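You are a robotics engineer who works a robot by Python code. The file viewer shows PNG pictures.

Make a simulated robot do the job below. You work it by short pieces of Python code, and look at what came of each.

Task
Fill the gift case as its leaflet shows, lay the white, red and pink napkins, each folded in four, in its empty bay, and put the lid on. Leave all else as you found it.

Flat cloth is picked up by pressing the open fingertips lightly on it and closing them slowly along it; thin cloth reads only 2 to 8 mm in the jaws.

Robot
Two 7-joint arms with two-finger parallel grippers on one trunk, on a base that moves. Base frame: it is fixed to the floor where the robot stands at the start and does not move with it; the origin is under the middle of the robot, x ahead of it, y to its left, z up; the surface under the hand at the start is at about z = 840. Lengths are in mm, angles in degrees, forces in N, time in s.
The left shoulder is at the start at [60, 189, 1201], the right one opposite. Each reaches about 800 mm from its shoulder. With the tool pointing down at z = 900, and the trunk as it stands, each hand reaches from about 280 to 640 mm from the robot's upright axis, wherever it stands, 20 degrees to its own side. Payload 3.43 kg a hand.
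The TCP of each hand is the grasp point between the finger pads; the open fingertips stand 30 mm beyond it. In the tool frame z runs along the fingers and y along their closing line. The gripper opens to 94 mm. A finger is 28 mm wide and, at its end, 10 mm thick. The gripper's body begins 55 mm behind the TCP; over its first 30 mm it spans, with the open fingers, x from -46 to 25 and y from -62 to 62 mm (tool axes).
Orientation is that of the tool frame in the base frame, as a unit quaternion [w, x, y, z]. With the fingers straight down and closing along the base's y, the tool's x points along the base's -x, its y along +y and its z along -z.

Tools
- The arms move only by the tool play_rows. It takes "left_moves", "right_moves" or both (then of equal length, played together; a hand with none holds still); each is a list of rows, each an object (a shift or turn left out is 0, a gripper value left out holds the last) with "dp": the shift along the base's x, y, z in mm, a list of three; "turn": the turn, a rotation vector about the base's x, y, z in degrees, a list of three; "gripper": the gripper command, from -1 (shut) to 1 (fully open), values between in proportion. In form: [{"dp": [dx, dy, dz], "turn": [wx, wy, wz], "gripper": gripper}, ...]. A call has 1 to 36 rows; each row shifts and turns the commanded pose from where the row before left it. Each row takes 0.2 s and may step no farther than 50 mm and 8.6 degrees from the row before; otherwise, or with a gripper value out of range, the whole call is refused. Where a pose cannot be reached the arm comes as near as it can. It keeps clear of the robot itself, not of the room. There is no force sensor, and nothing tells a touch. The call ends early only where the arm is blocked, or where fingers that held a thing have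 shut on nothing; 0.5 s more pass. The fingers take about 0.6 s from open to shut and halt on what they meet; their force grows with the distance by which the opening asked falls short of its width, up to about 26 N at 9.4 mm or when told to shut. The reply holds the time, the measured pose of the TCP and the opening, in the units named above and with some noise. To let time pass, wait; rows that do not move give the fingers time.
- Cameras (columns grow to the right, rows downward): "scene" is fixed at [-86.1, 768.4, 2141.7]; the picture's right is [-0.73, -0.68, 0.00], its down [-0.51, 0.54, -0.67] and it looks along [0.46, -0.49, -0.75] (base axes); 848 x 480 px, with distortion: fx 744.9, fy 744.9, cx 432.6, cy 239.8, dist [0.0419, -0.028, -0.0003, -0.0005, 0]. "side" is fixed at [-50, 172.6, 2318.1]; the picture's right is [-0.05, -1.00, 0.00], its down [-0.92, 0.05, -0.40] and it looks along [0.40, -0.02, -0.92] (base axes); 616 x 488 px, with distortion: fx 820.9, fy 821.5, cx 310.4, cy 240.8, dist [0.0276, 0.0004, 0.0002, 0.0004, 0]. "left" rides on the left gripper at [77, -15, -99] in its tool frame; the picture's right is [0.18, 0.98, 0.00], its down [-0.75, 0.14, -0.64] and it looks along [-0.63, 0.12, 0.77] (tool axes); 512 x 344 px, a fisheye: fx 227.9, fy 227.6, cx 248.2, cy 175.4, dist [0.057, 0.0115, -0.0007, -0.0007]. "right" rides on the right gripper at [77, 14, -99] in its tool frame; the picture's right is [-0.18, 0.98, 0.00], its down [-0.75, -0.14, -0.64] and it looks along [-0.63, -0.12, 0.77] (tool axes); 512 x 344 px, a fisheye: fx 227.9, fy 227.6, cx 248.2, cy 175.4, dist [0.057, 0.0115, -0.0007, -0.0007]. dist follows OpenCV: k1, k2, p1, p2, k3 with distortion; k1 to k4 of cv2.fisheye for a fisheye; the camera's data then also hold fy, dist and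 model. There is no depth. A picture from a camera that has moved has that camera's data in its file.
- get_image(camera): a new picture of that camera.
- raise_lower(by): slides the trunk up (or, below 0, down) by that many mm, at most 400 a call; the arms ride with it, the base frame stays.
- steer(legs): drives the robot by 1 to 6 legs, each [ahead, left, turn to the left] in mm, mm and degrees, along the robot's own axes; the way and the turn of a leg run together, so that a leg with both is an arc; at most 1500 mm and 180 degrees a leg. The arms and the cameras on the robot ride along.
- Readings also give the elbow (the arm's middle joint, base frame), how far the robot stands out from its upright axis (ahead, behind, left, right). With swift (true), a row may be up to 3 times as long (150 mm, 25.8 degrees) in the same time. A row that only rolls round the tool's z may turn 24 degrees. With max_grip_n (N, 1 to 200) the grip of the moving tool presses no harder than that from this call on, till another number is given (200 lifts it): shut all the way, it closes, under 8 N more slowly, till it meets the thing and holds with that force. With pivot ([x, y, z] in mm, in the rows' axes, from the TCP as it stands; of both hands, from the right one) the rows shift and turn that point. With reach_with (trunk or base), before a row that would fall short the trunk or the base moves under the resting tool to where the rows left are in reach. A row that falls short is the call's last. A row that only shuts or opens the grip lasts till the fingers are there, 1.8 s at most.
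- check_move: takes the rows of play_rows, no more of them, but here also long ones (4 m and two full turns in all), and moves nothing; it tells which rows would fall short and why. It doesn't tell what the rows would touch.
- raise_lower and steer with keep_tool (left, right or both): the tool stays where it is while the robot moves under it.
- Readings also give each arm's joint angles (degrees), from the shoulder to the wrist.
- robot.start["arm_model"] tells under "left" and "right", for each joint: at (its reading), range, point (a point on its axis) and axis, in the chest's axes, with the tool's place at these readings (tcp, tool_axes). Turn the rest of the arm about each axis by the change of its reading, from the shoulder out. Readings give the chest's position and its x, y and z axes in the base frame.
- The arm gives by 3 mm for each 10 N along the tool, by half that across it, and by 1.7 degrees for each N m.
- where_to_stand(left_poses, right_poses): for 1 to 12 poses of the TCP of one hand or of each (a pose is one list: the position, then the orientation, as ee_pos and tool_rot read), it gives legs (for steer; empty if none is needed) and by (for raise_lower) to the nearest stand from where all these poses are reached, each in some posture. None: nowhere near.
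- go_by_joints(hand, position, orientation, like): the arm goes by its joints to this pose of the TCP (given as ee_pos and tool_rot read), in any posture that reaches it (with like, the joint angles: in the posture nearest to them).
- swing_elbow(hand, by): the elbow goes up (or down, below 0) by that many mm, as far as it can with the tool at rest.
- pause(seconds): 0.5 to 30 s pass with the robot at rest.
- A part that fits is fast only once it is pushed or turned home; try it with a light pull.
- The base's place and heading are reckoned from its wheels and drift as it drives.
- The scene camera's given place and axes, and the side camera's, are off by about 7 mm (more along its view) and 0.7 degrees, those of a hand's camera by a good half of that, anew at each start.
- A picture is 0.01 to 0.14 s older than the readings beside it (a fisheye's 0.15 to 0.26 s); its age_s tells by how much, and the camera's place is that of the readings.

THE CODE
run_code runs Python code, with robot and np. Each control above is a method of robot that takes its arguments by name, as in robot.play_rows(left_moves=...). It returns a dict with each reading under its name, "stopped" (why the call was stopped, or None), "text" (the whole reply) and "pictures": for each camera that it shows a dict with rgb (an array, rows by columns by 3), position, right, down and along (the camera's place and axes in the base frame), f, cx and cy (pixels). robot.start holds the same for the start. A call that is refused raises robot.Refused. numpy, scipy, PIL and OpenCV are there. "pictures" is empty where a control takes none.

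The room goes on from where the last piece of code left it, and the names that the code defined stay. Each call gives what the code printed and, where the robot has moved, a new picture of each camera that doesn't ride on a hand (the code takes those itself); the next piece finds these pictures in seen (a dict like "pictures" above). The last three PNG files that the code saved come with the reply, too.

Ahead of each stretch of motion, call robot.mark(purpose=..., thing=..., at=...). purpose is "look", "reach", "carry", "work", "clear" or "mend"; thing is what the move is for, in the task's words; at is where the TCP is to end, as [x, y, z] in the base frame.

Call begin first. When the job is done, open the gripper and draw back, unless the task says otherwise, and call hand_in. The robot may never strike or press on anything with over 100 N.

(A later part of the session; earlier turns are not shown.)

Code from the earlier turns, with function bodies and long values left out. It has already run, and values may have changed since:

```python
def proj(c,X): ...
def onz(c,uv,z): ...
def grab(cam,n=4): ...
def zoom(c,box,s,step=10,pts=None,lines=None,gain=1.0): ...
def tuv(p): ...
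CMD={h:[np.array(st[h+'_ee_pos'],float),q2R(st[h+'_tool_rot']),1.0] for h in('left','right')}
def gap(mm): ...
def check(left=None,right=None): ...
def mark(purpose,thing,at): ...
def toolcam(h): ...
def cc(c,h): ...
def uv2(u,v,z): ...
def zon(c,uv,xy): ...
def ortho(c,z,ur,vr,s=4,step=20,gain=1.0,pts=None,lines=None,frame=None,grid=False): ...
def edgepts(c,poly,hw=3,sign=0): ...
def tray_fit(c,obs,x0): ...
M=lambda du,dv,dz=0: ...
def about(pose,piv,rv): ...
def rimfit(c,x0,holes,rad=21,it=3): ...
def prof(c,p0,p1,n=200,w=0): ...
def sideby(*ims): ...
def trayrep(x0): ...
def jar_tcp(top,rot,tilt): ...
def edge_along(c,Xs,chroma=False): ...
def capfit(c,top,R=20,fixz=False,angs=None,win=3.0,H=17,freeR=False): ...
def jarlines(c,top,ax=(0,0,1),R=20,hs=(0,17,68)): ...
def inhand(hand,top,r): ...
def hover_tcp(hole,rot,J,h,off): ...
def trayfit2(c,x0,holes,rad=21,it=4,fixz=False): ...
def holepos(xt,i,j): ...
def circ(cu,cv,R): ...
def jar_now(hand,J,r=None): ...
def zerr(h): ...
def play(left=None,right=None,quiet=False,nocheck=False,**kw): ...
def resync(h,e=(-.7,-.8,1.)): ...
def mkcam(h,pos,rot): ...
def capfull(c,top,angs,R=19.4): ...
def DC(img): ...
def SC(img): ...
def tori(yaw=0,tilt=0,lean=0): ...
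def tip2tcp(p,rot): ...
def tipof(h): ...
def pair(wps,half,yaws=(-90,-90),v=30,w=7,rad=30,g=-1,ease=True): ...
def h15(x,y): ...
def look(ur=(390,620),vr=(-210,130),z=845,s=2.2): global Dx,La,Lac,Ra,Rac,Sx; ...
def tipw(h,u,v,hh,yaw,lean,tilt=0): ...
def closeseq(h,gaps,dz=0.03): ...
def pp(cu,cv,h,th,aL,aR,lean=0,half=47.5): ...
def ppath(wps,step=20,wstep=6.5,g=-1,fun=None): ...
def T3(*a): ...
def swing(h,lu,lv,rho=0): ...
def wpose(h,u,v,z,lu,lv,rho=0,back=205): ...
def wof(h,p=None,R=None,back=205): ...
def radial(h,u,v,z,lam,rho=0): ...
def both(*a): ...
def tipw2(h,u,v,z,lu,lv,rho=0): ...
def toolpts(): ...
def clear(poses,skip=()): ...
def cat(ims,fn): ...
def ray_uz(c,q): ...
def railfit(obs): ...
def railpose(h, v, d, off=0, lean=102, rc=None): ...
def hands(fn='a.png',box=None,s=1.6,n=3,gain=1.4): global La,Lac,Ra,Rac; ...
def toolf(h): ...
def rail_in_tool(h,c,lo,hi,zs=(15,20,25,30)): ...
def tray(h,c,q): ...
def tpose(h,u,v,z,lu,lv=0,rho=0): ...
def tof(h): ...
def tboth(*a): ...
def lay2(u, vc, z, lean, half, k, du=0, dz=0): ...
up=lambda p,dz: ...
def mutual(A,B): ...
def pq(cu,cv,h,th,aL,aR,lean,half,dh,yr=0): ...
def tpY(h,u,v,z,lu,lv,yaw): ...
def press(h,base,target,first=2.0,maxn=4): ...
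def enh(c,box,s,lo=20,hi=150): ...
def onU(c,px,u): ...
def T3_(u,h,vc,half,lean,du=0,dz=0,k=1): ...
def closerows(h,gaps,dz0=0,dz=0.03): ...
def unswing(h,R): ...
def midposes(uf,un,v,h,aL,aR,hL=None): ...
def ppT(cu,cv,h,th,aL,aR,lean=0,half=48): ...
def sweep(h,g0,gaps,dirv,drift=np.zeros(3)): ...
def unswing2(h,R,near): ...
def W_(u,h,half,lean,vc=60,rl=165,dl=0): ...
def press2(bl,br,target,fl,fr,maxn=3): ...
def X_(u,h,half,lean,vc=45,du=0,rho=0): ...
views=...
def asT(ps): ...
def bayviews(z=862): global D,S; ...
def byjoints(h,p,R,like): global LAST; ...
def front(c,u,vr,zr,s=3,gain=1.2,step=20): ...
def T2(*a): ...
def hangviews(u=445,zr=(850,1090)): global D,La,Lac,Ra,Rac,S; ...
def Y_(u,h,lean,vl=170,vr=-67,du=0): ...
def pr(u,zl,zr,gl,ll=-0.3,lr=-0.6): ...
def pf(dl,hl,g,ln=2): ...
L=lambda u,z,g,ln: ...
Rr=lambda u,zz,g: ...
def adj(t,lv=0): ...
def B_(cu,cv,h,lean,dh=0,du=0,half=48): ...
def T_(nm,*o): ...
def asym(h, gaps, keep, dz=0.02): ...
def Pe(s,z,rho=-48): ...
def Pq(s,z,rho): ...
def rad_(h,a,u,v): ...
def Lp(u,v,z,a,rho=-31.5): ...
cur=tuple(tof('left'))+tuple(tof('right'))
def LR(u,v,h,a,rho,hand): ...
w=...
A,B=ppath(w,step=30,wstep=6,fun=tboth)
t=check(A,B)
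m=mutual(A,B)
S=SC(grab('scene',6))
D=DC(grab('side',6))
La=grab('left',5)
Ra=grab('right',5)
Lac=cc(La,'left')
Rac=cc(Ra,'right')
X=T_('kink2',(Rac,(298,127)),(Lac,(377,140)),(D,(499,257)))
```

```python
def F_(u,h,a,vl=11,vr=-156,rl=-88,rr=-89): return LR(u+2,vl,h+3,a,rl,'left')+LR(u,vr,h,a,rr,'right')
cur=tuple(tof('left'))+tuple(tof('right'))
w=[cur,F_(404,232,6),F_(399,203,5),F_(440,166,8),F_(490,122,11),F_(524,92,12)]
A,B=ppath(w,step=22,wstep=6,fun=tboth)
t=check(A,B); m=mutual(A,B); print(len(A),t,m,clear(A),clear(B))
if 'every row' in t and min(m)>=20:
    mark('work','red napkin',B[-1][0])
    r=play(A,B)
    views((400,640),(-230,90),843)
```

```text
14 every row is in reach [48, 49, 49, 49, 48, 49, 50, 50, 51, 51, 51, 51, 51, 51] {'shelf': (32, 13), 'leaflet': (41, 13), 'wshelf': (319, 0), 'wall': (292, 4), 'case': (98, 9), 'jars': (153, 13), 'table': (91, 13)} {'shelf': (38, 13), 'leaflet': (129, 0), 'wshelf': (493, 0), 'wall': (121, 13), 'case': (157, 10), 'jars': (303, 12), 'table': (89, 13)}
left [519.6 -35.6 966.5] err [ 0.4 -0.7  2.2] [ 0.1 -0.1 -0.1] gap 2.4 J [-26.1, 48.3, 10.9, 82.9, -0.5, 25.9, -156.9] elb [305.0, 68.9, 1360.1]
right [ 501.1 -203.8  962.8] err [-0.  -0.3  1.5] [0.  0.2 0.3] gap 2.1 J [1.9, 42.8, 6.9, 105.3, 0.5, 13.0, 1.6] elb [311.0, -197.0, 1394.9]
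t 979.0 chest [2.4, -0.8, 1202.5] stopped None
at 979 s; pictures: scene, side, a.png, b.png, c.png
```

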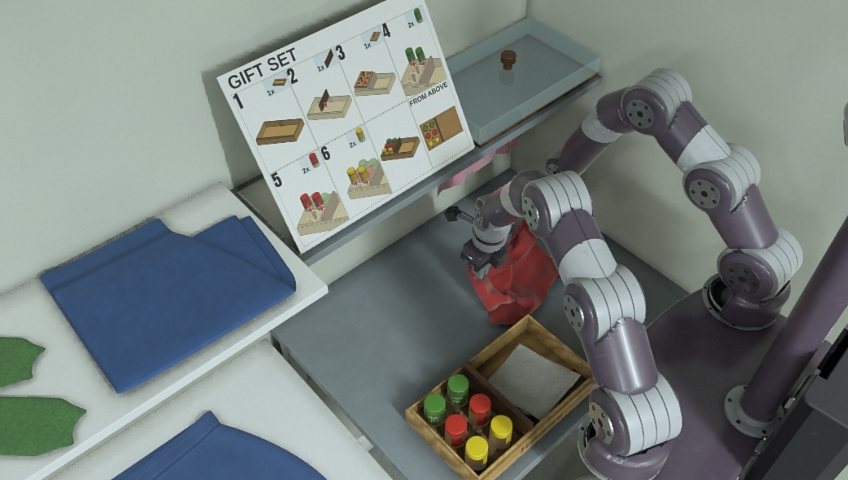

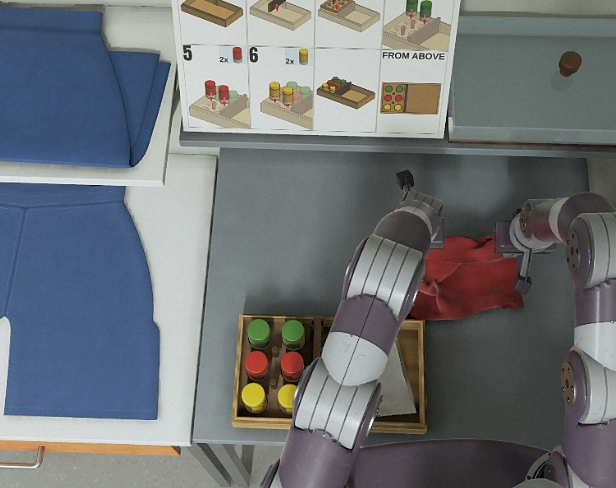

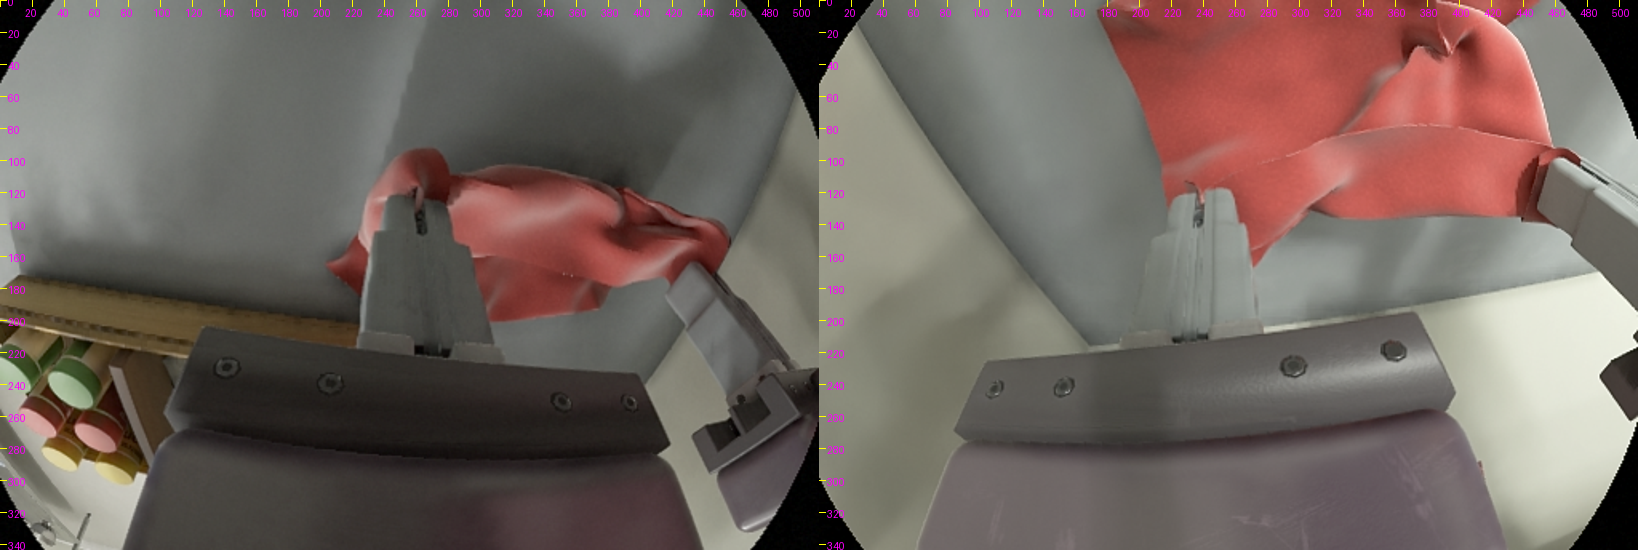

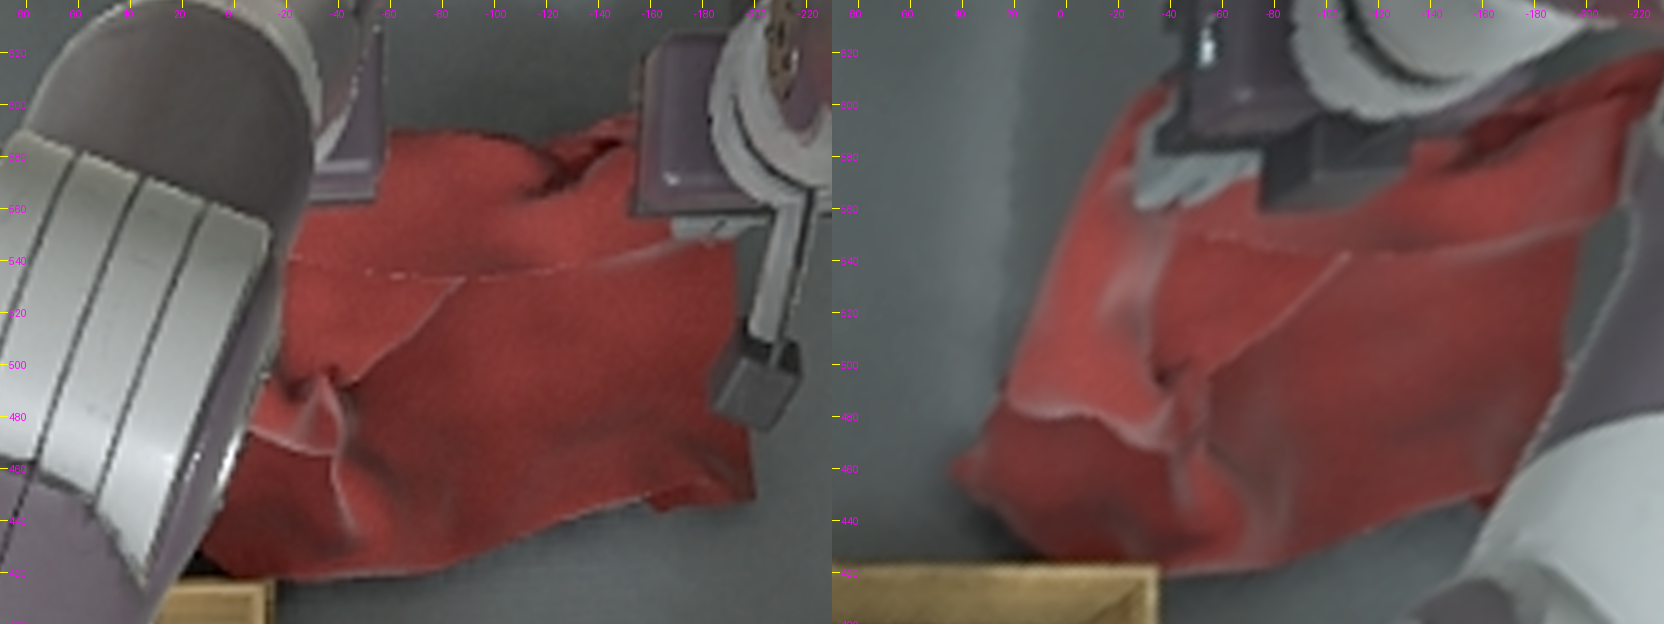

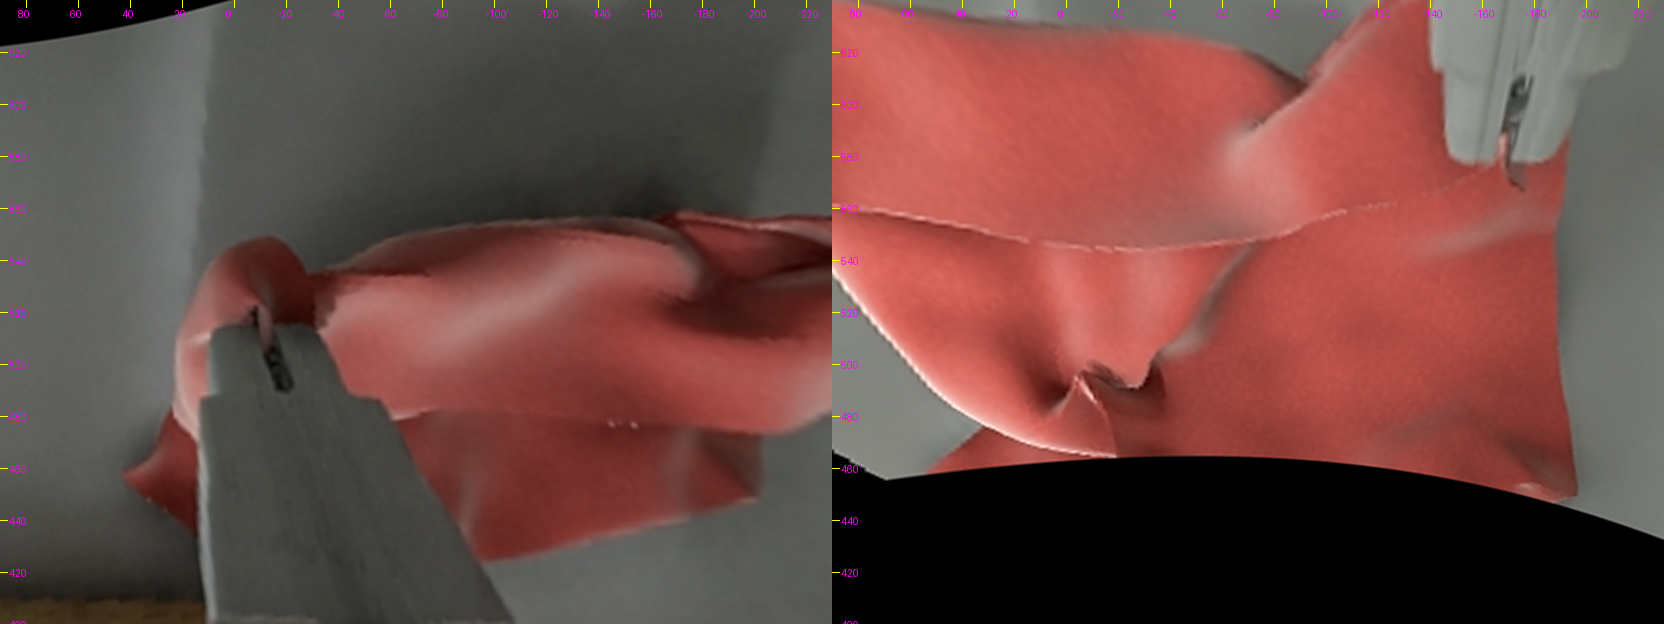

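```python
cur=tuple(tof('left'))+tuple(tof('right'))
def F2(ul,hl,ur,hr,a,vl=11,vr=-156,rl=-88,rr=-89,ar=None): return LR(ul,vl,hl,a,rl,'left')+LR(ur,vr,hr,a if ar is None else ar,rr,'right')
w=[cur,F2(570,98,545,82,19,vl=14),F2(618,78,580,60,23,vl=17,vr=-150,ar=20)]
A,B=ppath(w,step=20,wstep=6,fun=tboth)
t=check(A,B); m=mutual(A,B); print(len(A),t,m,clear(A),clear(B))
if 'every row' in t and min(m)>=20:
    mark('work','red napkin',B[-1][0])
    r=play(A,B)
    views((400,680),(-230,90),843)
```

```text
7 every row is in reach [51, 54, 57, 60, 60, 59, 58] {'shelf': (21, 3), 'leaflet': (35, 3), 'wshelf': (312, 4), 'wall': (295, 0), 'case': (117, 0), 'jars': (154, 0), 'table': (70, 6)} {'shelf': (42, 0), 'leaflet': (134, 0), 'wshelf': (514, 0), 'wall': (120, 1), 'case': (146, 6), 'jars': (302, 1), 'table': (55, 6)}
left [606.5 -36.2 947.5] err [ 0.4 -0.5  1.9] [-0.2  0.2 -0. ] gap 2.4 J [-22.4, 59.6, 8.3, 68.7, 0.3, 20.3, -161.2] elb [335.0, 76.0, 1311.0]
right [ 552.9 -203.4  929.4] err [-0.5 -0.7  1.2] [0.1 0.1 0. ] gap 2.1 J [1.7, 51.0, 7.7, 96.9, 1.8, 4.4, 0.9] elb [337.2, -197.1, 1355.9]
t 980.8 chest [2.9, -0.9, 1202.6] stopped None
at 981 s; pictures: scene, side, a.png, b.png, c.png
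```

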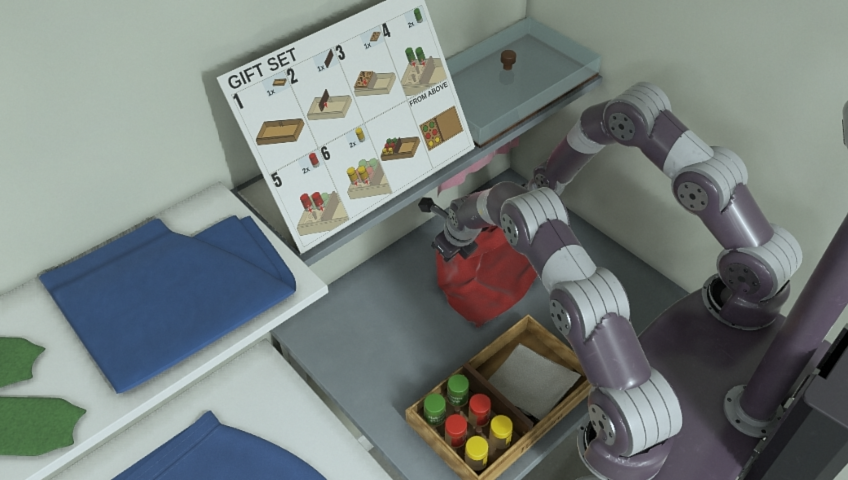

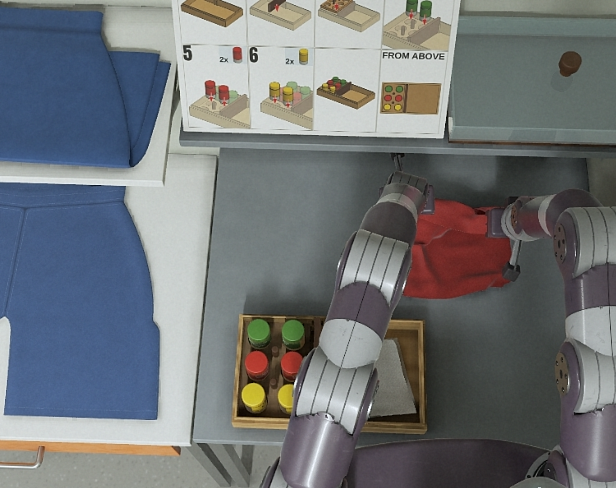

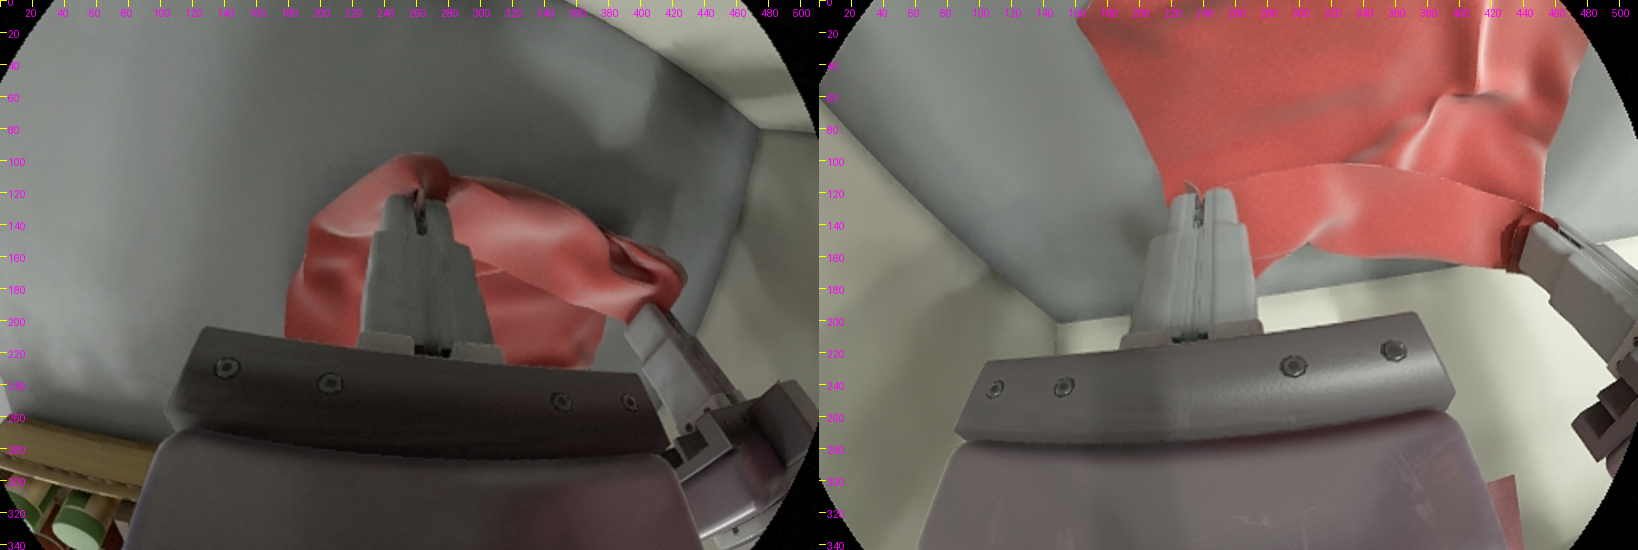

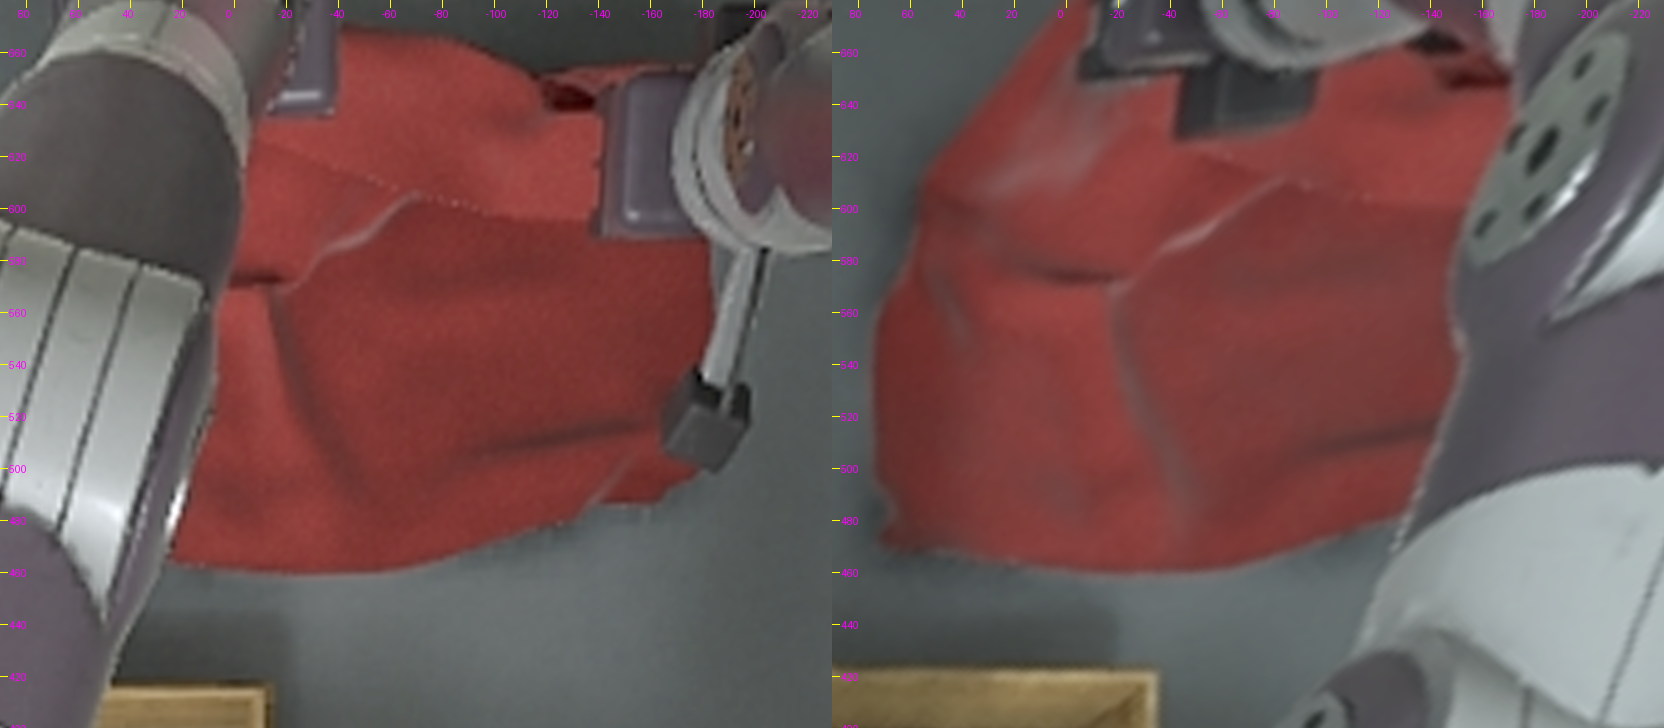

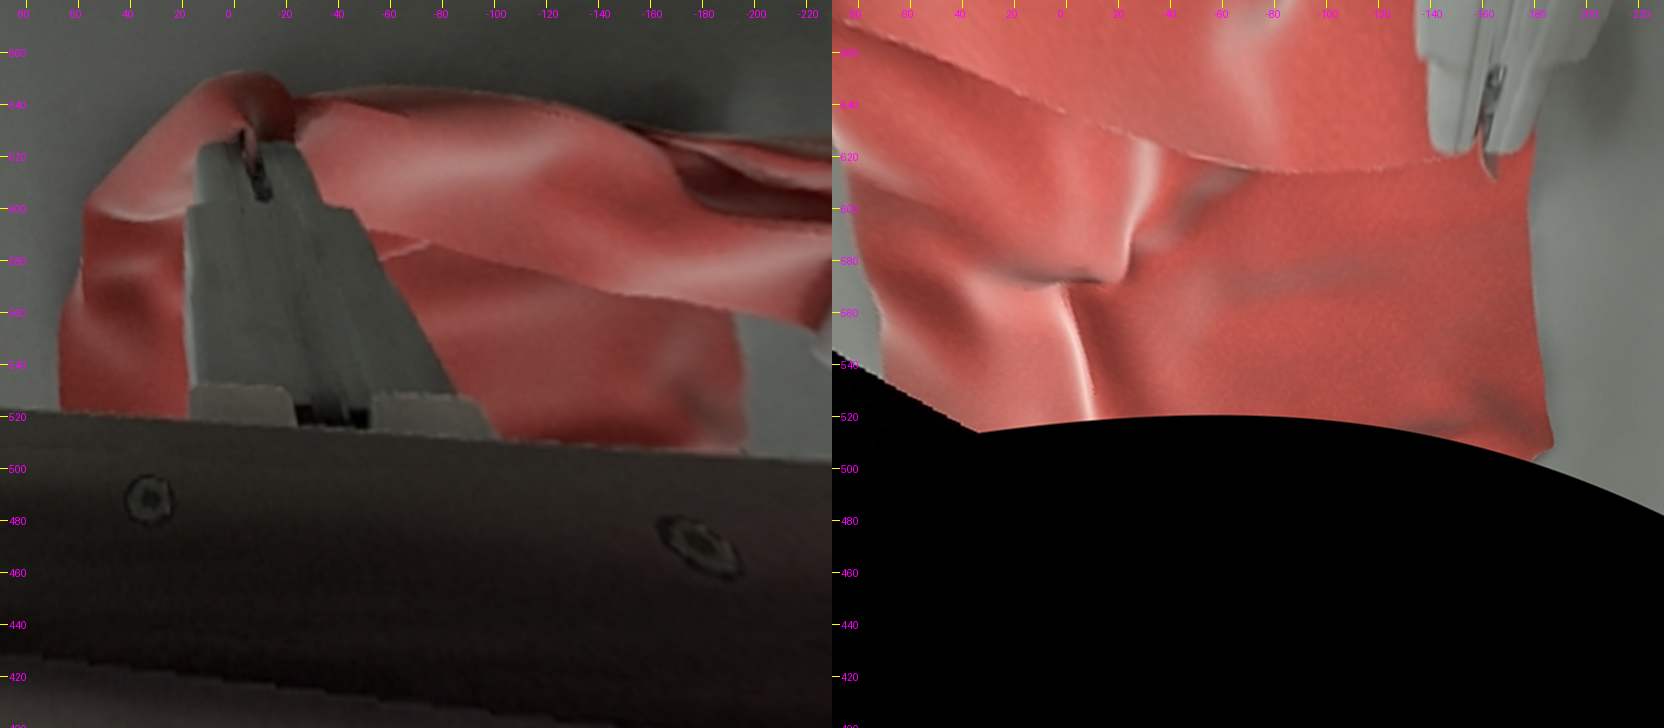

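```python
cur=tuple(tof('left'))+tuple(tof('right'))
w=[cur,F2(585,90,565,72,17,vl=23,vr=-143,ar=15),F2(550,86,545,72,11,vl=28,vr=-137),F2(518,66,523,56,5,vl=31,vr=-134),F2(496,36,506,32,1.5,vl=32,vr=-133)]
A,B=ppath(w,step=18,wstep=5,fun=tboth)
t=check(A,B); m=mutual(A,B); print(len(A),t,m,clear(A),clear(B))
if 'every row' in t and min(m)>=20:
    mark('work','red napkin',B[-1][0])
    r=play(A,B)
    views((420,660),(-220,100),843)
```

```text
10 every row is in reach [57, 54, 52, 50, 50, 49, 50, 50, 50, 49] {'shelf': (21, 2), 'leaflet': (36, 2), 'wshelf': (310, 2), 'wall': (304, 0), 'case': (74, 9), 'jars': (110, 9), 'table': (35, 9)} {'shelf': (38, 4), 'leaflet': (114, 5), 'wshelf': (494, 6), 'wall': (127, 0), 'case': (113, 9), 'jars': (268, 9), 'table': (32, 9)}
left [496.  -14.4 907.7] err [-0.1 -0.8  1.7] [0.  0.2 0.1] gap 2.4 J [-25.1, 56.2, 12.0, 77.3, -0.1, 33.0, -158.1] elb [325.0, 64.9, 1317.9]
right [ 490.1 -179.2  902.9] err [-0.7 -0.   0.9] [0.  0.2 0.3] gap 2.1 J [-1.3, 53.5, 7.4, 95.6, 0.0, 22.0, 5.3] elb [343.0, -181.9, 1344.1]
t 983.2 chest [3.3, -0.6, 1202.4] stopped None
at 983 s; pictures: scene, side, a.png, b.png, c.png
```

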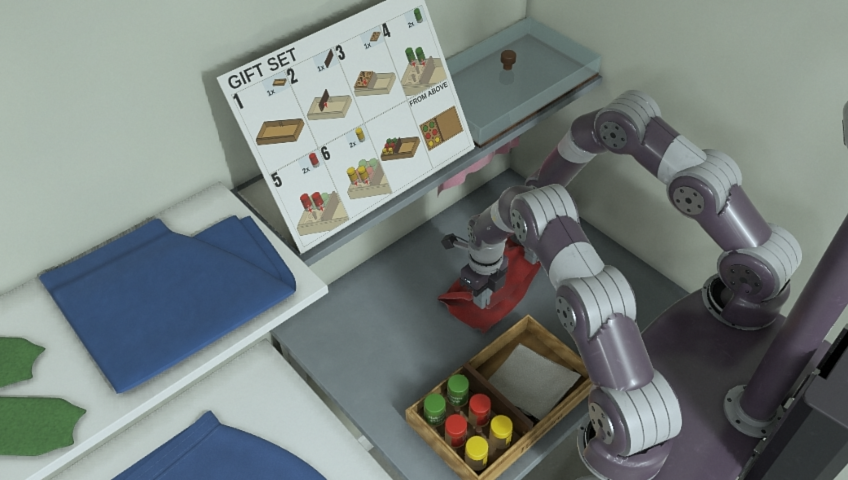

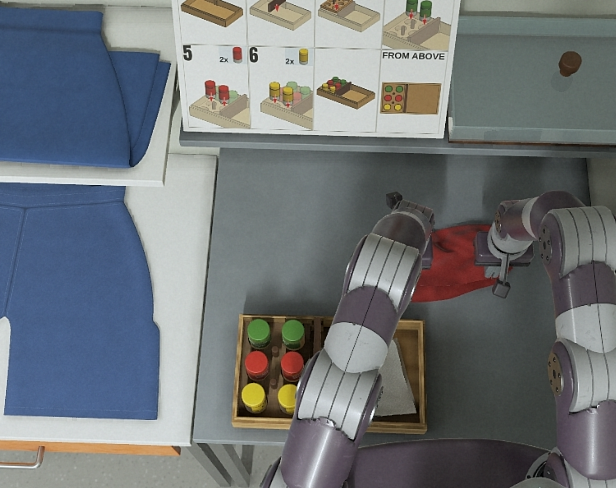

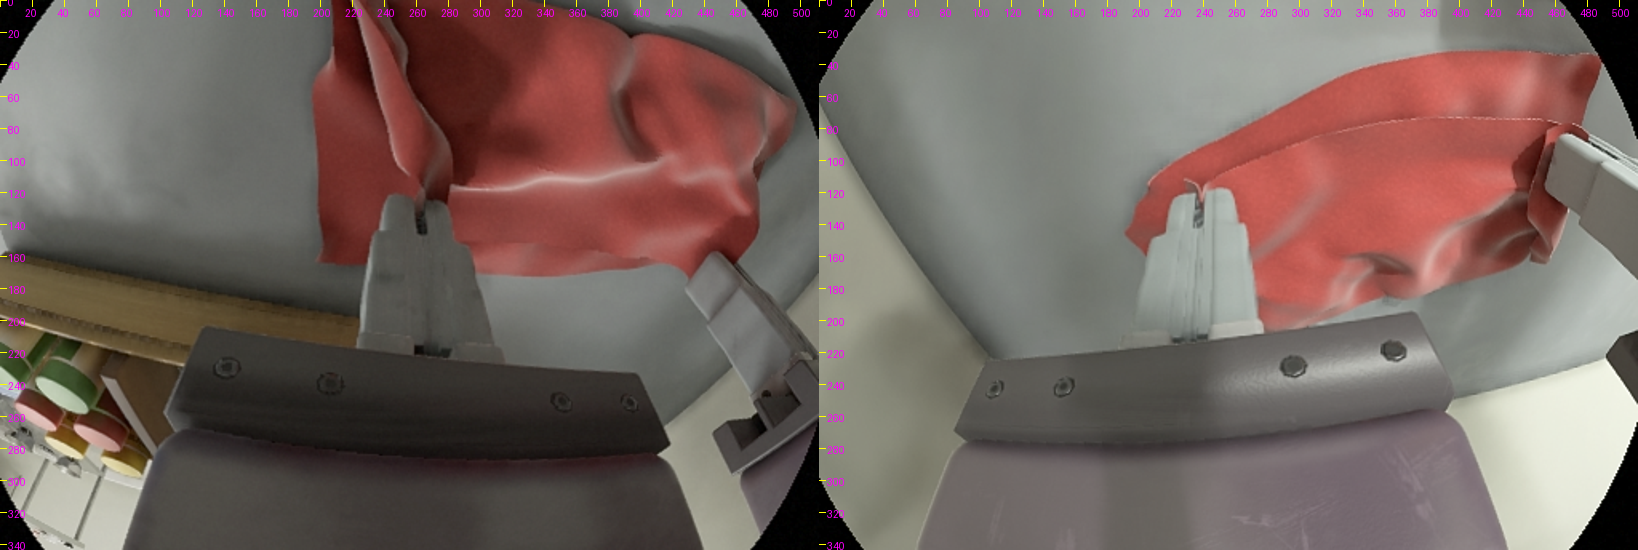

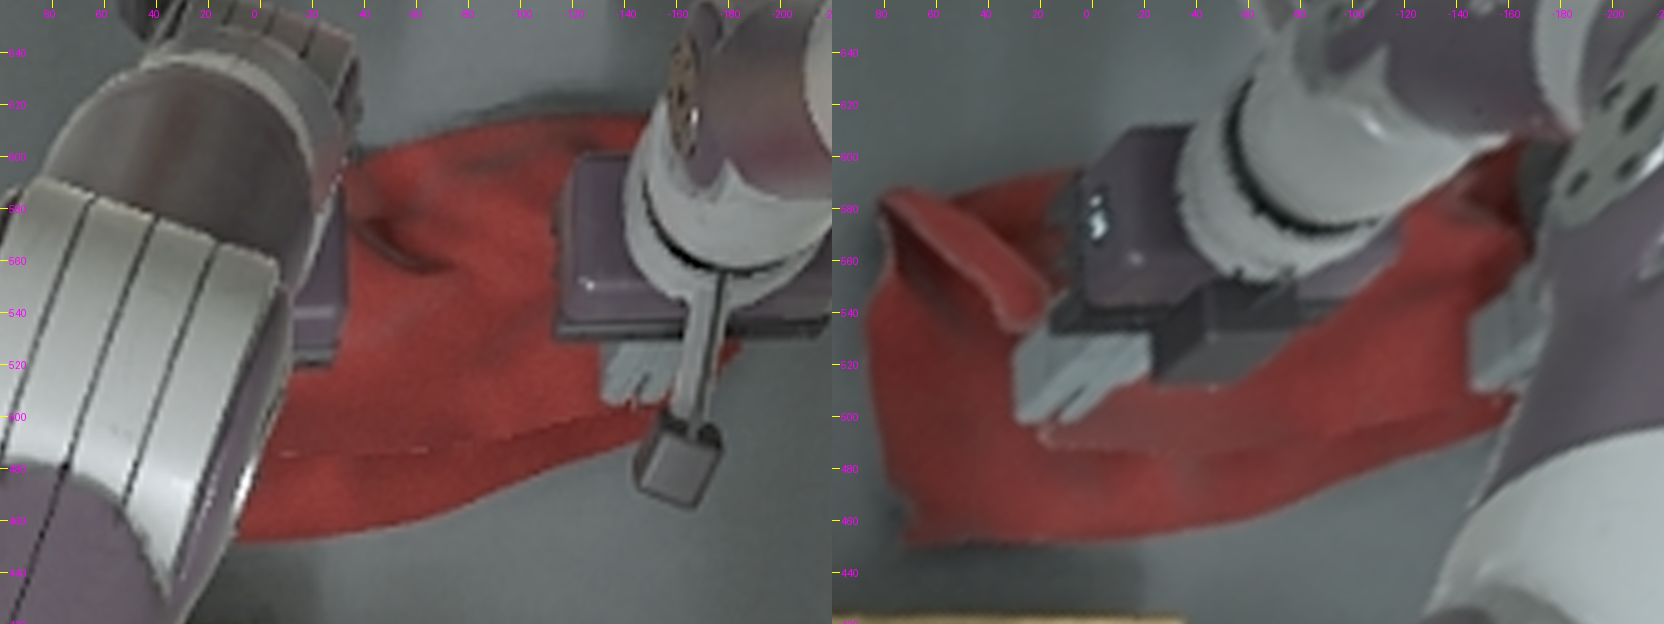

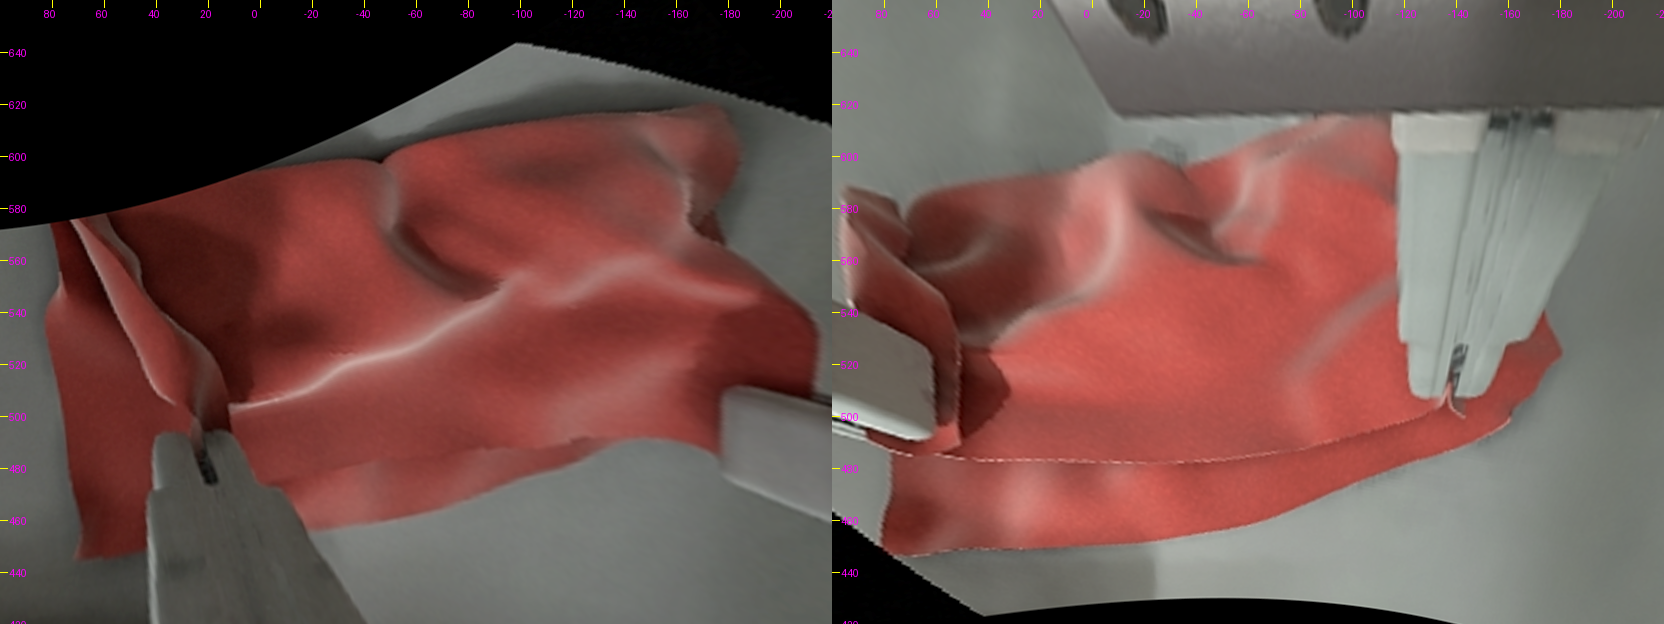

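```python
cur=tuple(tof('left'))+tuple(tof('right'))
w=[cur,F2(476,28,502,20,0.5,vl=34,vr=-133),F2(464,14,499,6,0,vl=35,vr=-133),F2(464,11,499,2,0,vl=35,vr=-133)]
A,B=ppath(w,step=12,wstep=5,fun=tboth)
t=check(A,B); m=mutual(A,B); print(len(A),t,m,clear(A),clear(B))
if 'every row' in t and min(m)>=20:
    mark('work','red napkin',B[-1][0])
    r=play(A,B)
    views((420,660),(-220,100),843)
```

```text
6 every row is in reach [51, 56, 53, 50, 50, 50] {'shelf': (78, 0), 'leaflet': (93, 0), 'wshelf': (331, 0), 'wall': (310, 0), 'case': (42, 4), 'jars': (89, 5), 'table': (11, 5)} {'shelf': (82, 0), 'leaflet': (133, 0), 'wshelf': (496, 0), 'wall': (145, 0), 'case': (96, 5), 'jars': (263, 4), 'table': (2, 5)}
left [465.1  -8.2 883.4] err [-0.1 -0.2  2.4] [-0.1 -0.2  0.1] gap 2.4 J [-26.0, 55.0, 15.6, 81.8, 0.1, 27.1, -157.3] elb [321.9, 60.9, 1314.0]
right [ 484.  -178.1  873.3] err [-0.6  0.4  1.3] [-0.2 -0.1 -0.2] gap 2.1 J [-1.6, 57.6, 8.5, 93.2, -0.6, 20.6, 6.7] elb [353.1, -181.1, 1321.2]
t 984.9 chest [3.0, -0.7, 1202.4] stopped None
at 985 s; pictures: scene, side, a.png, b.png, c.png
```

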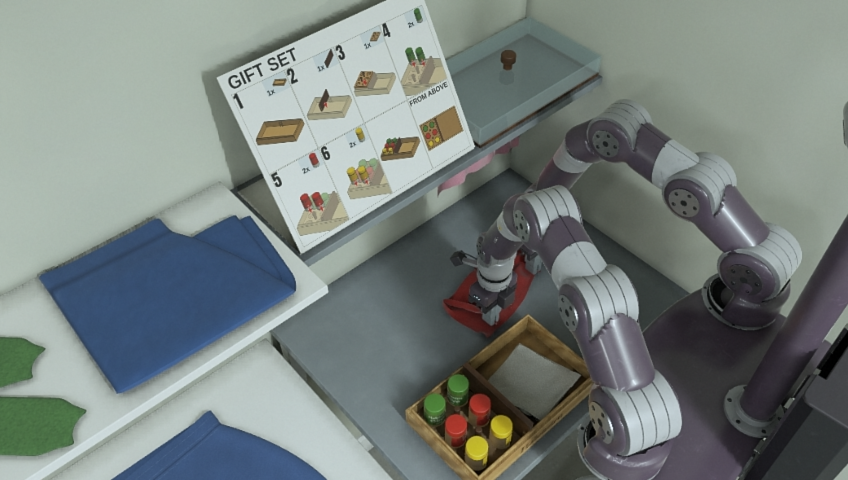

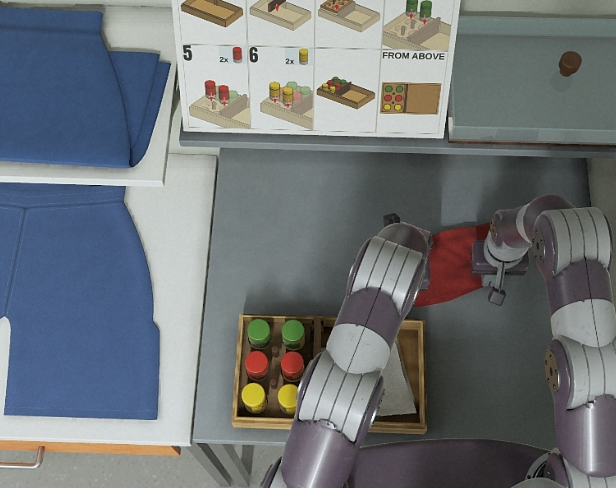

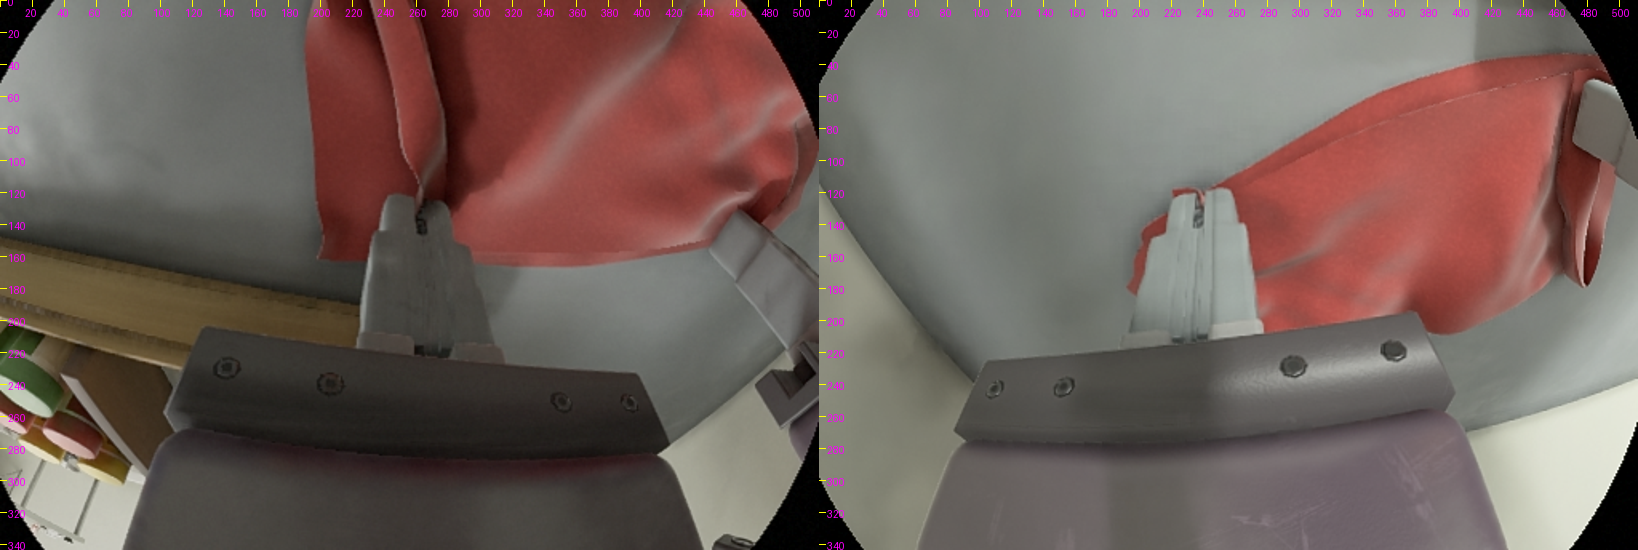

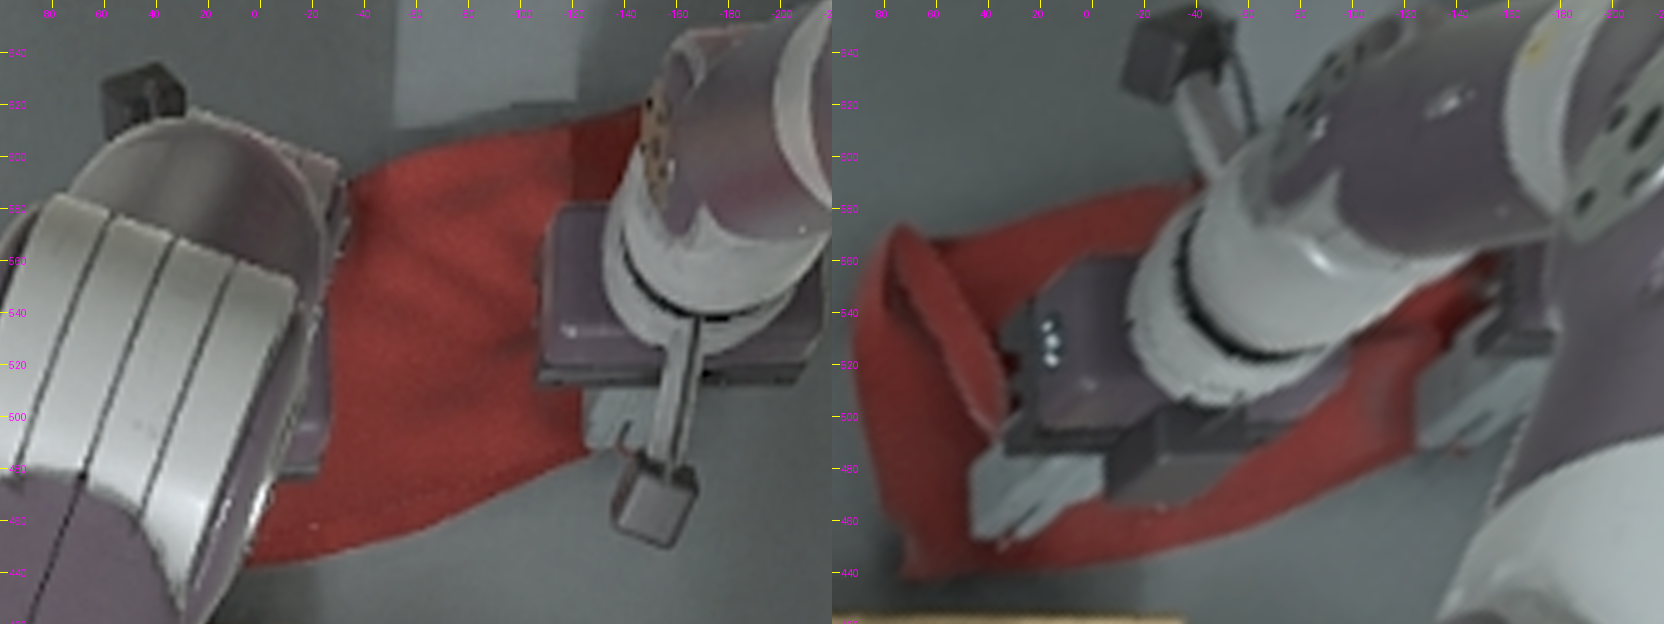

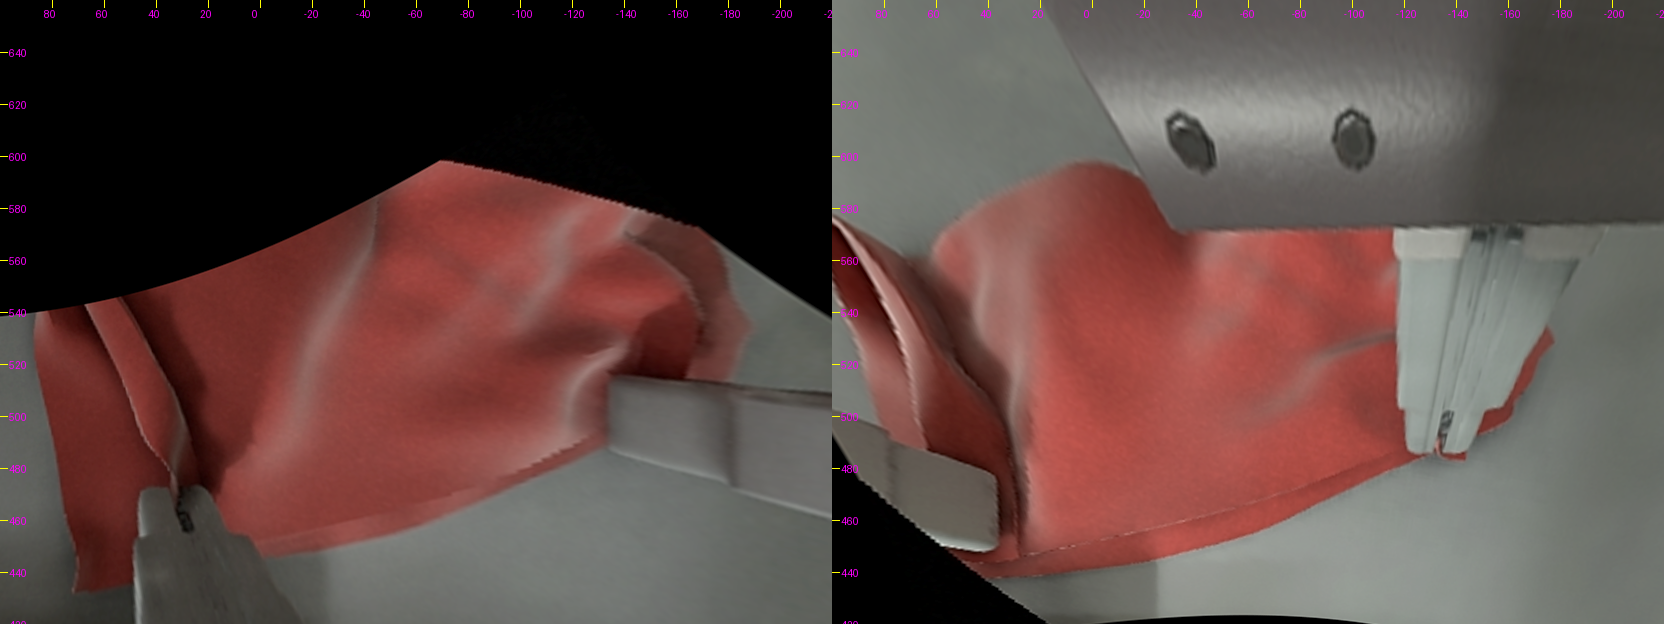

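```python
pr,Rr,_=CMD['right']; pl,Rl,_=CMD['left']
d=M(0.25,-0.97,0)
B=[(pr+M(0,0,-3.2),Rr,-1)]+[(pr+M(0,0,-3.2)+d*(g-2)/2,Rr,gap(g)) for g in (13,20,27,34,41)]
B+=[(B[-1][0]+M(0,0,14),Rr,gap(41)),(B[-1][0]+M(0,5,40),Rr,gap(41)),(B[-1][0]+M(-5,10,62),Rr,gap(41))]
A=[(pl,Rl,-1)]+[(pl+M(0,(g-2)/4,0),Rl,gap(g)) for g in (13,20,27,34,40)]
A+=[(A[-1][0]+M(0,6,14),Rl,gap(40)),(A[-1][0]+M(0,14,38),Rl,gap(40)),(A[-1][0]+M(5,18,56),Rl,gap(40))]
print(mutual(A,B))
mark('clear','red napkin',B[-1][0])
r=play(A,B)
views((410,650),(-220,110),843)
```

```text
[49, 57, 61, 66, 71, 75, 81, 84, 85]
left [472.6  19.  939.7] err [-0.2  0.1  2.7] [-0.1  0.   0.1] gap 40.3 J [-22.4, 46.6, 14.7, 86.8, 0.2, 31.7, -161.0] elb [311.0, 86.1, 1358.0]
right [ 483.6 -187.7  932.1] err [-0.  -0.3  1.3] [ 0.   0.  -0.2] gap 40.6 J [-0.2, 48.9, 7.4, 97.6, -0.1, 25.9, 4.7] elb [331.0, -188.1, 1366.0]
t 987.1 chest [2.4, -0.6, 1202.5] stopped None
at 987 s; pictures: scene, side, a.png, b.png, c.png
```

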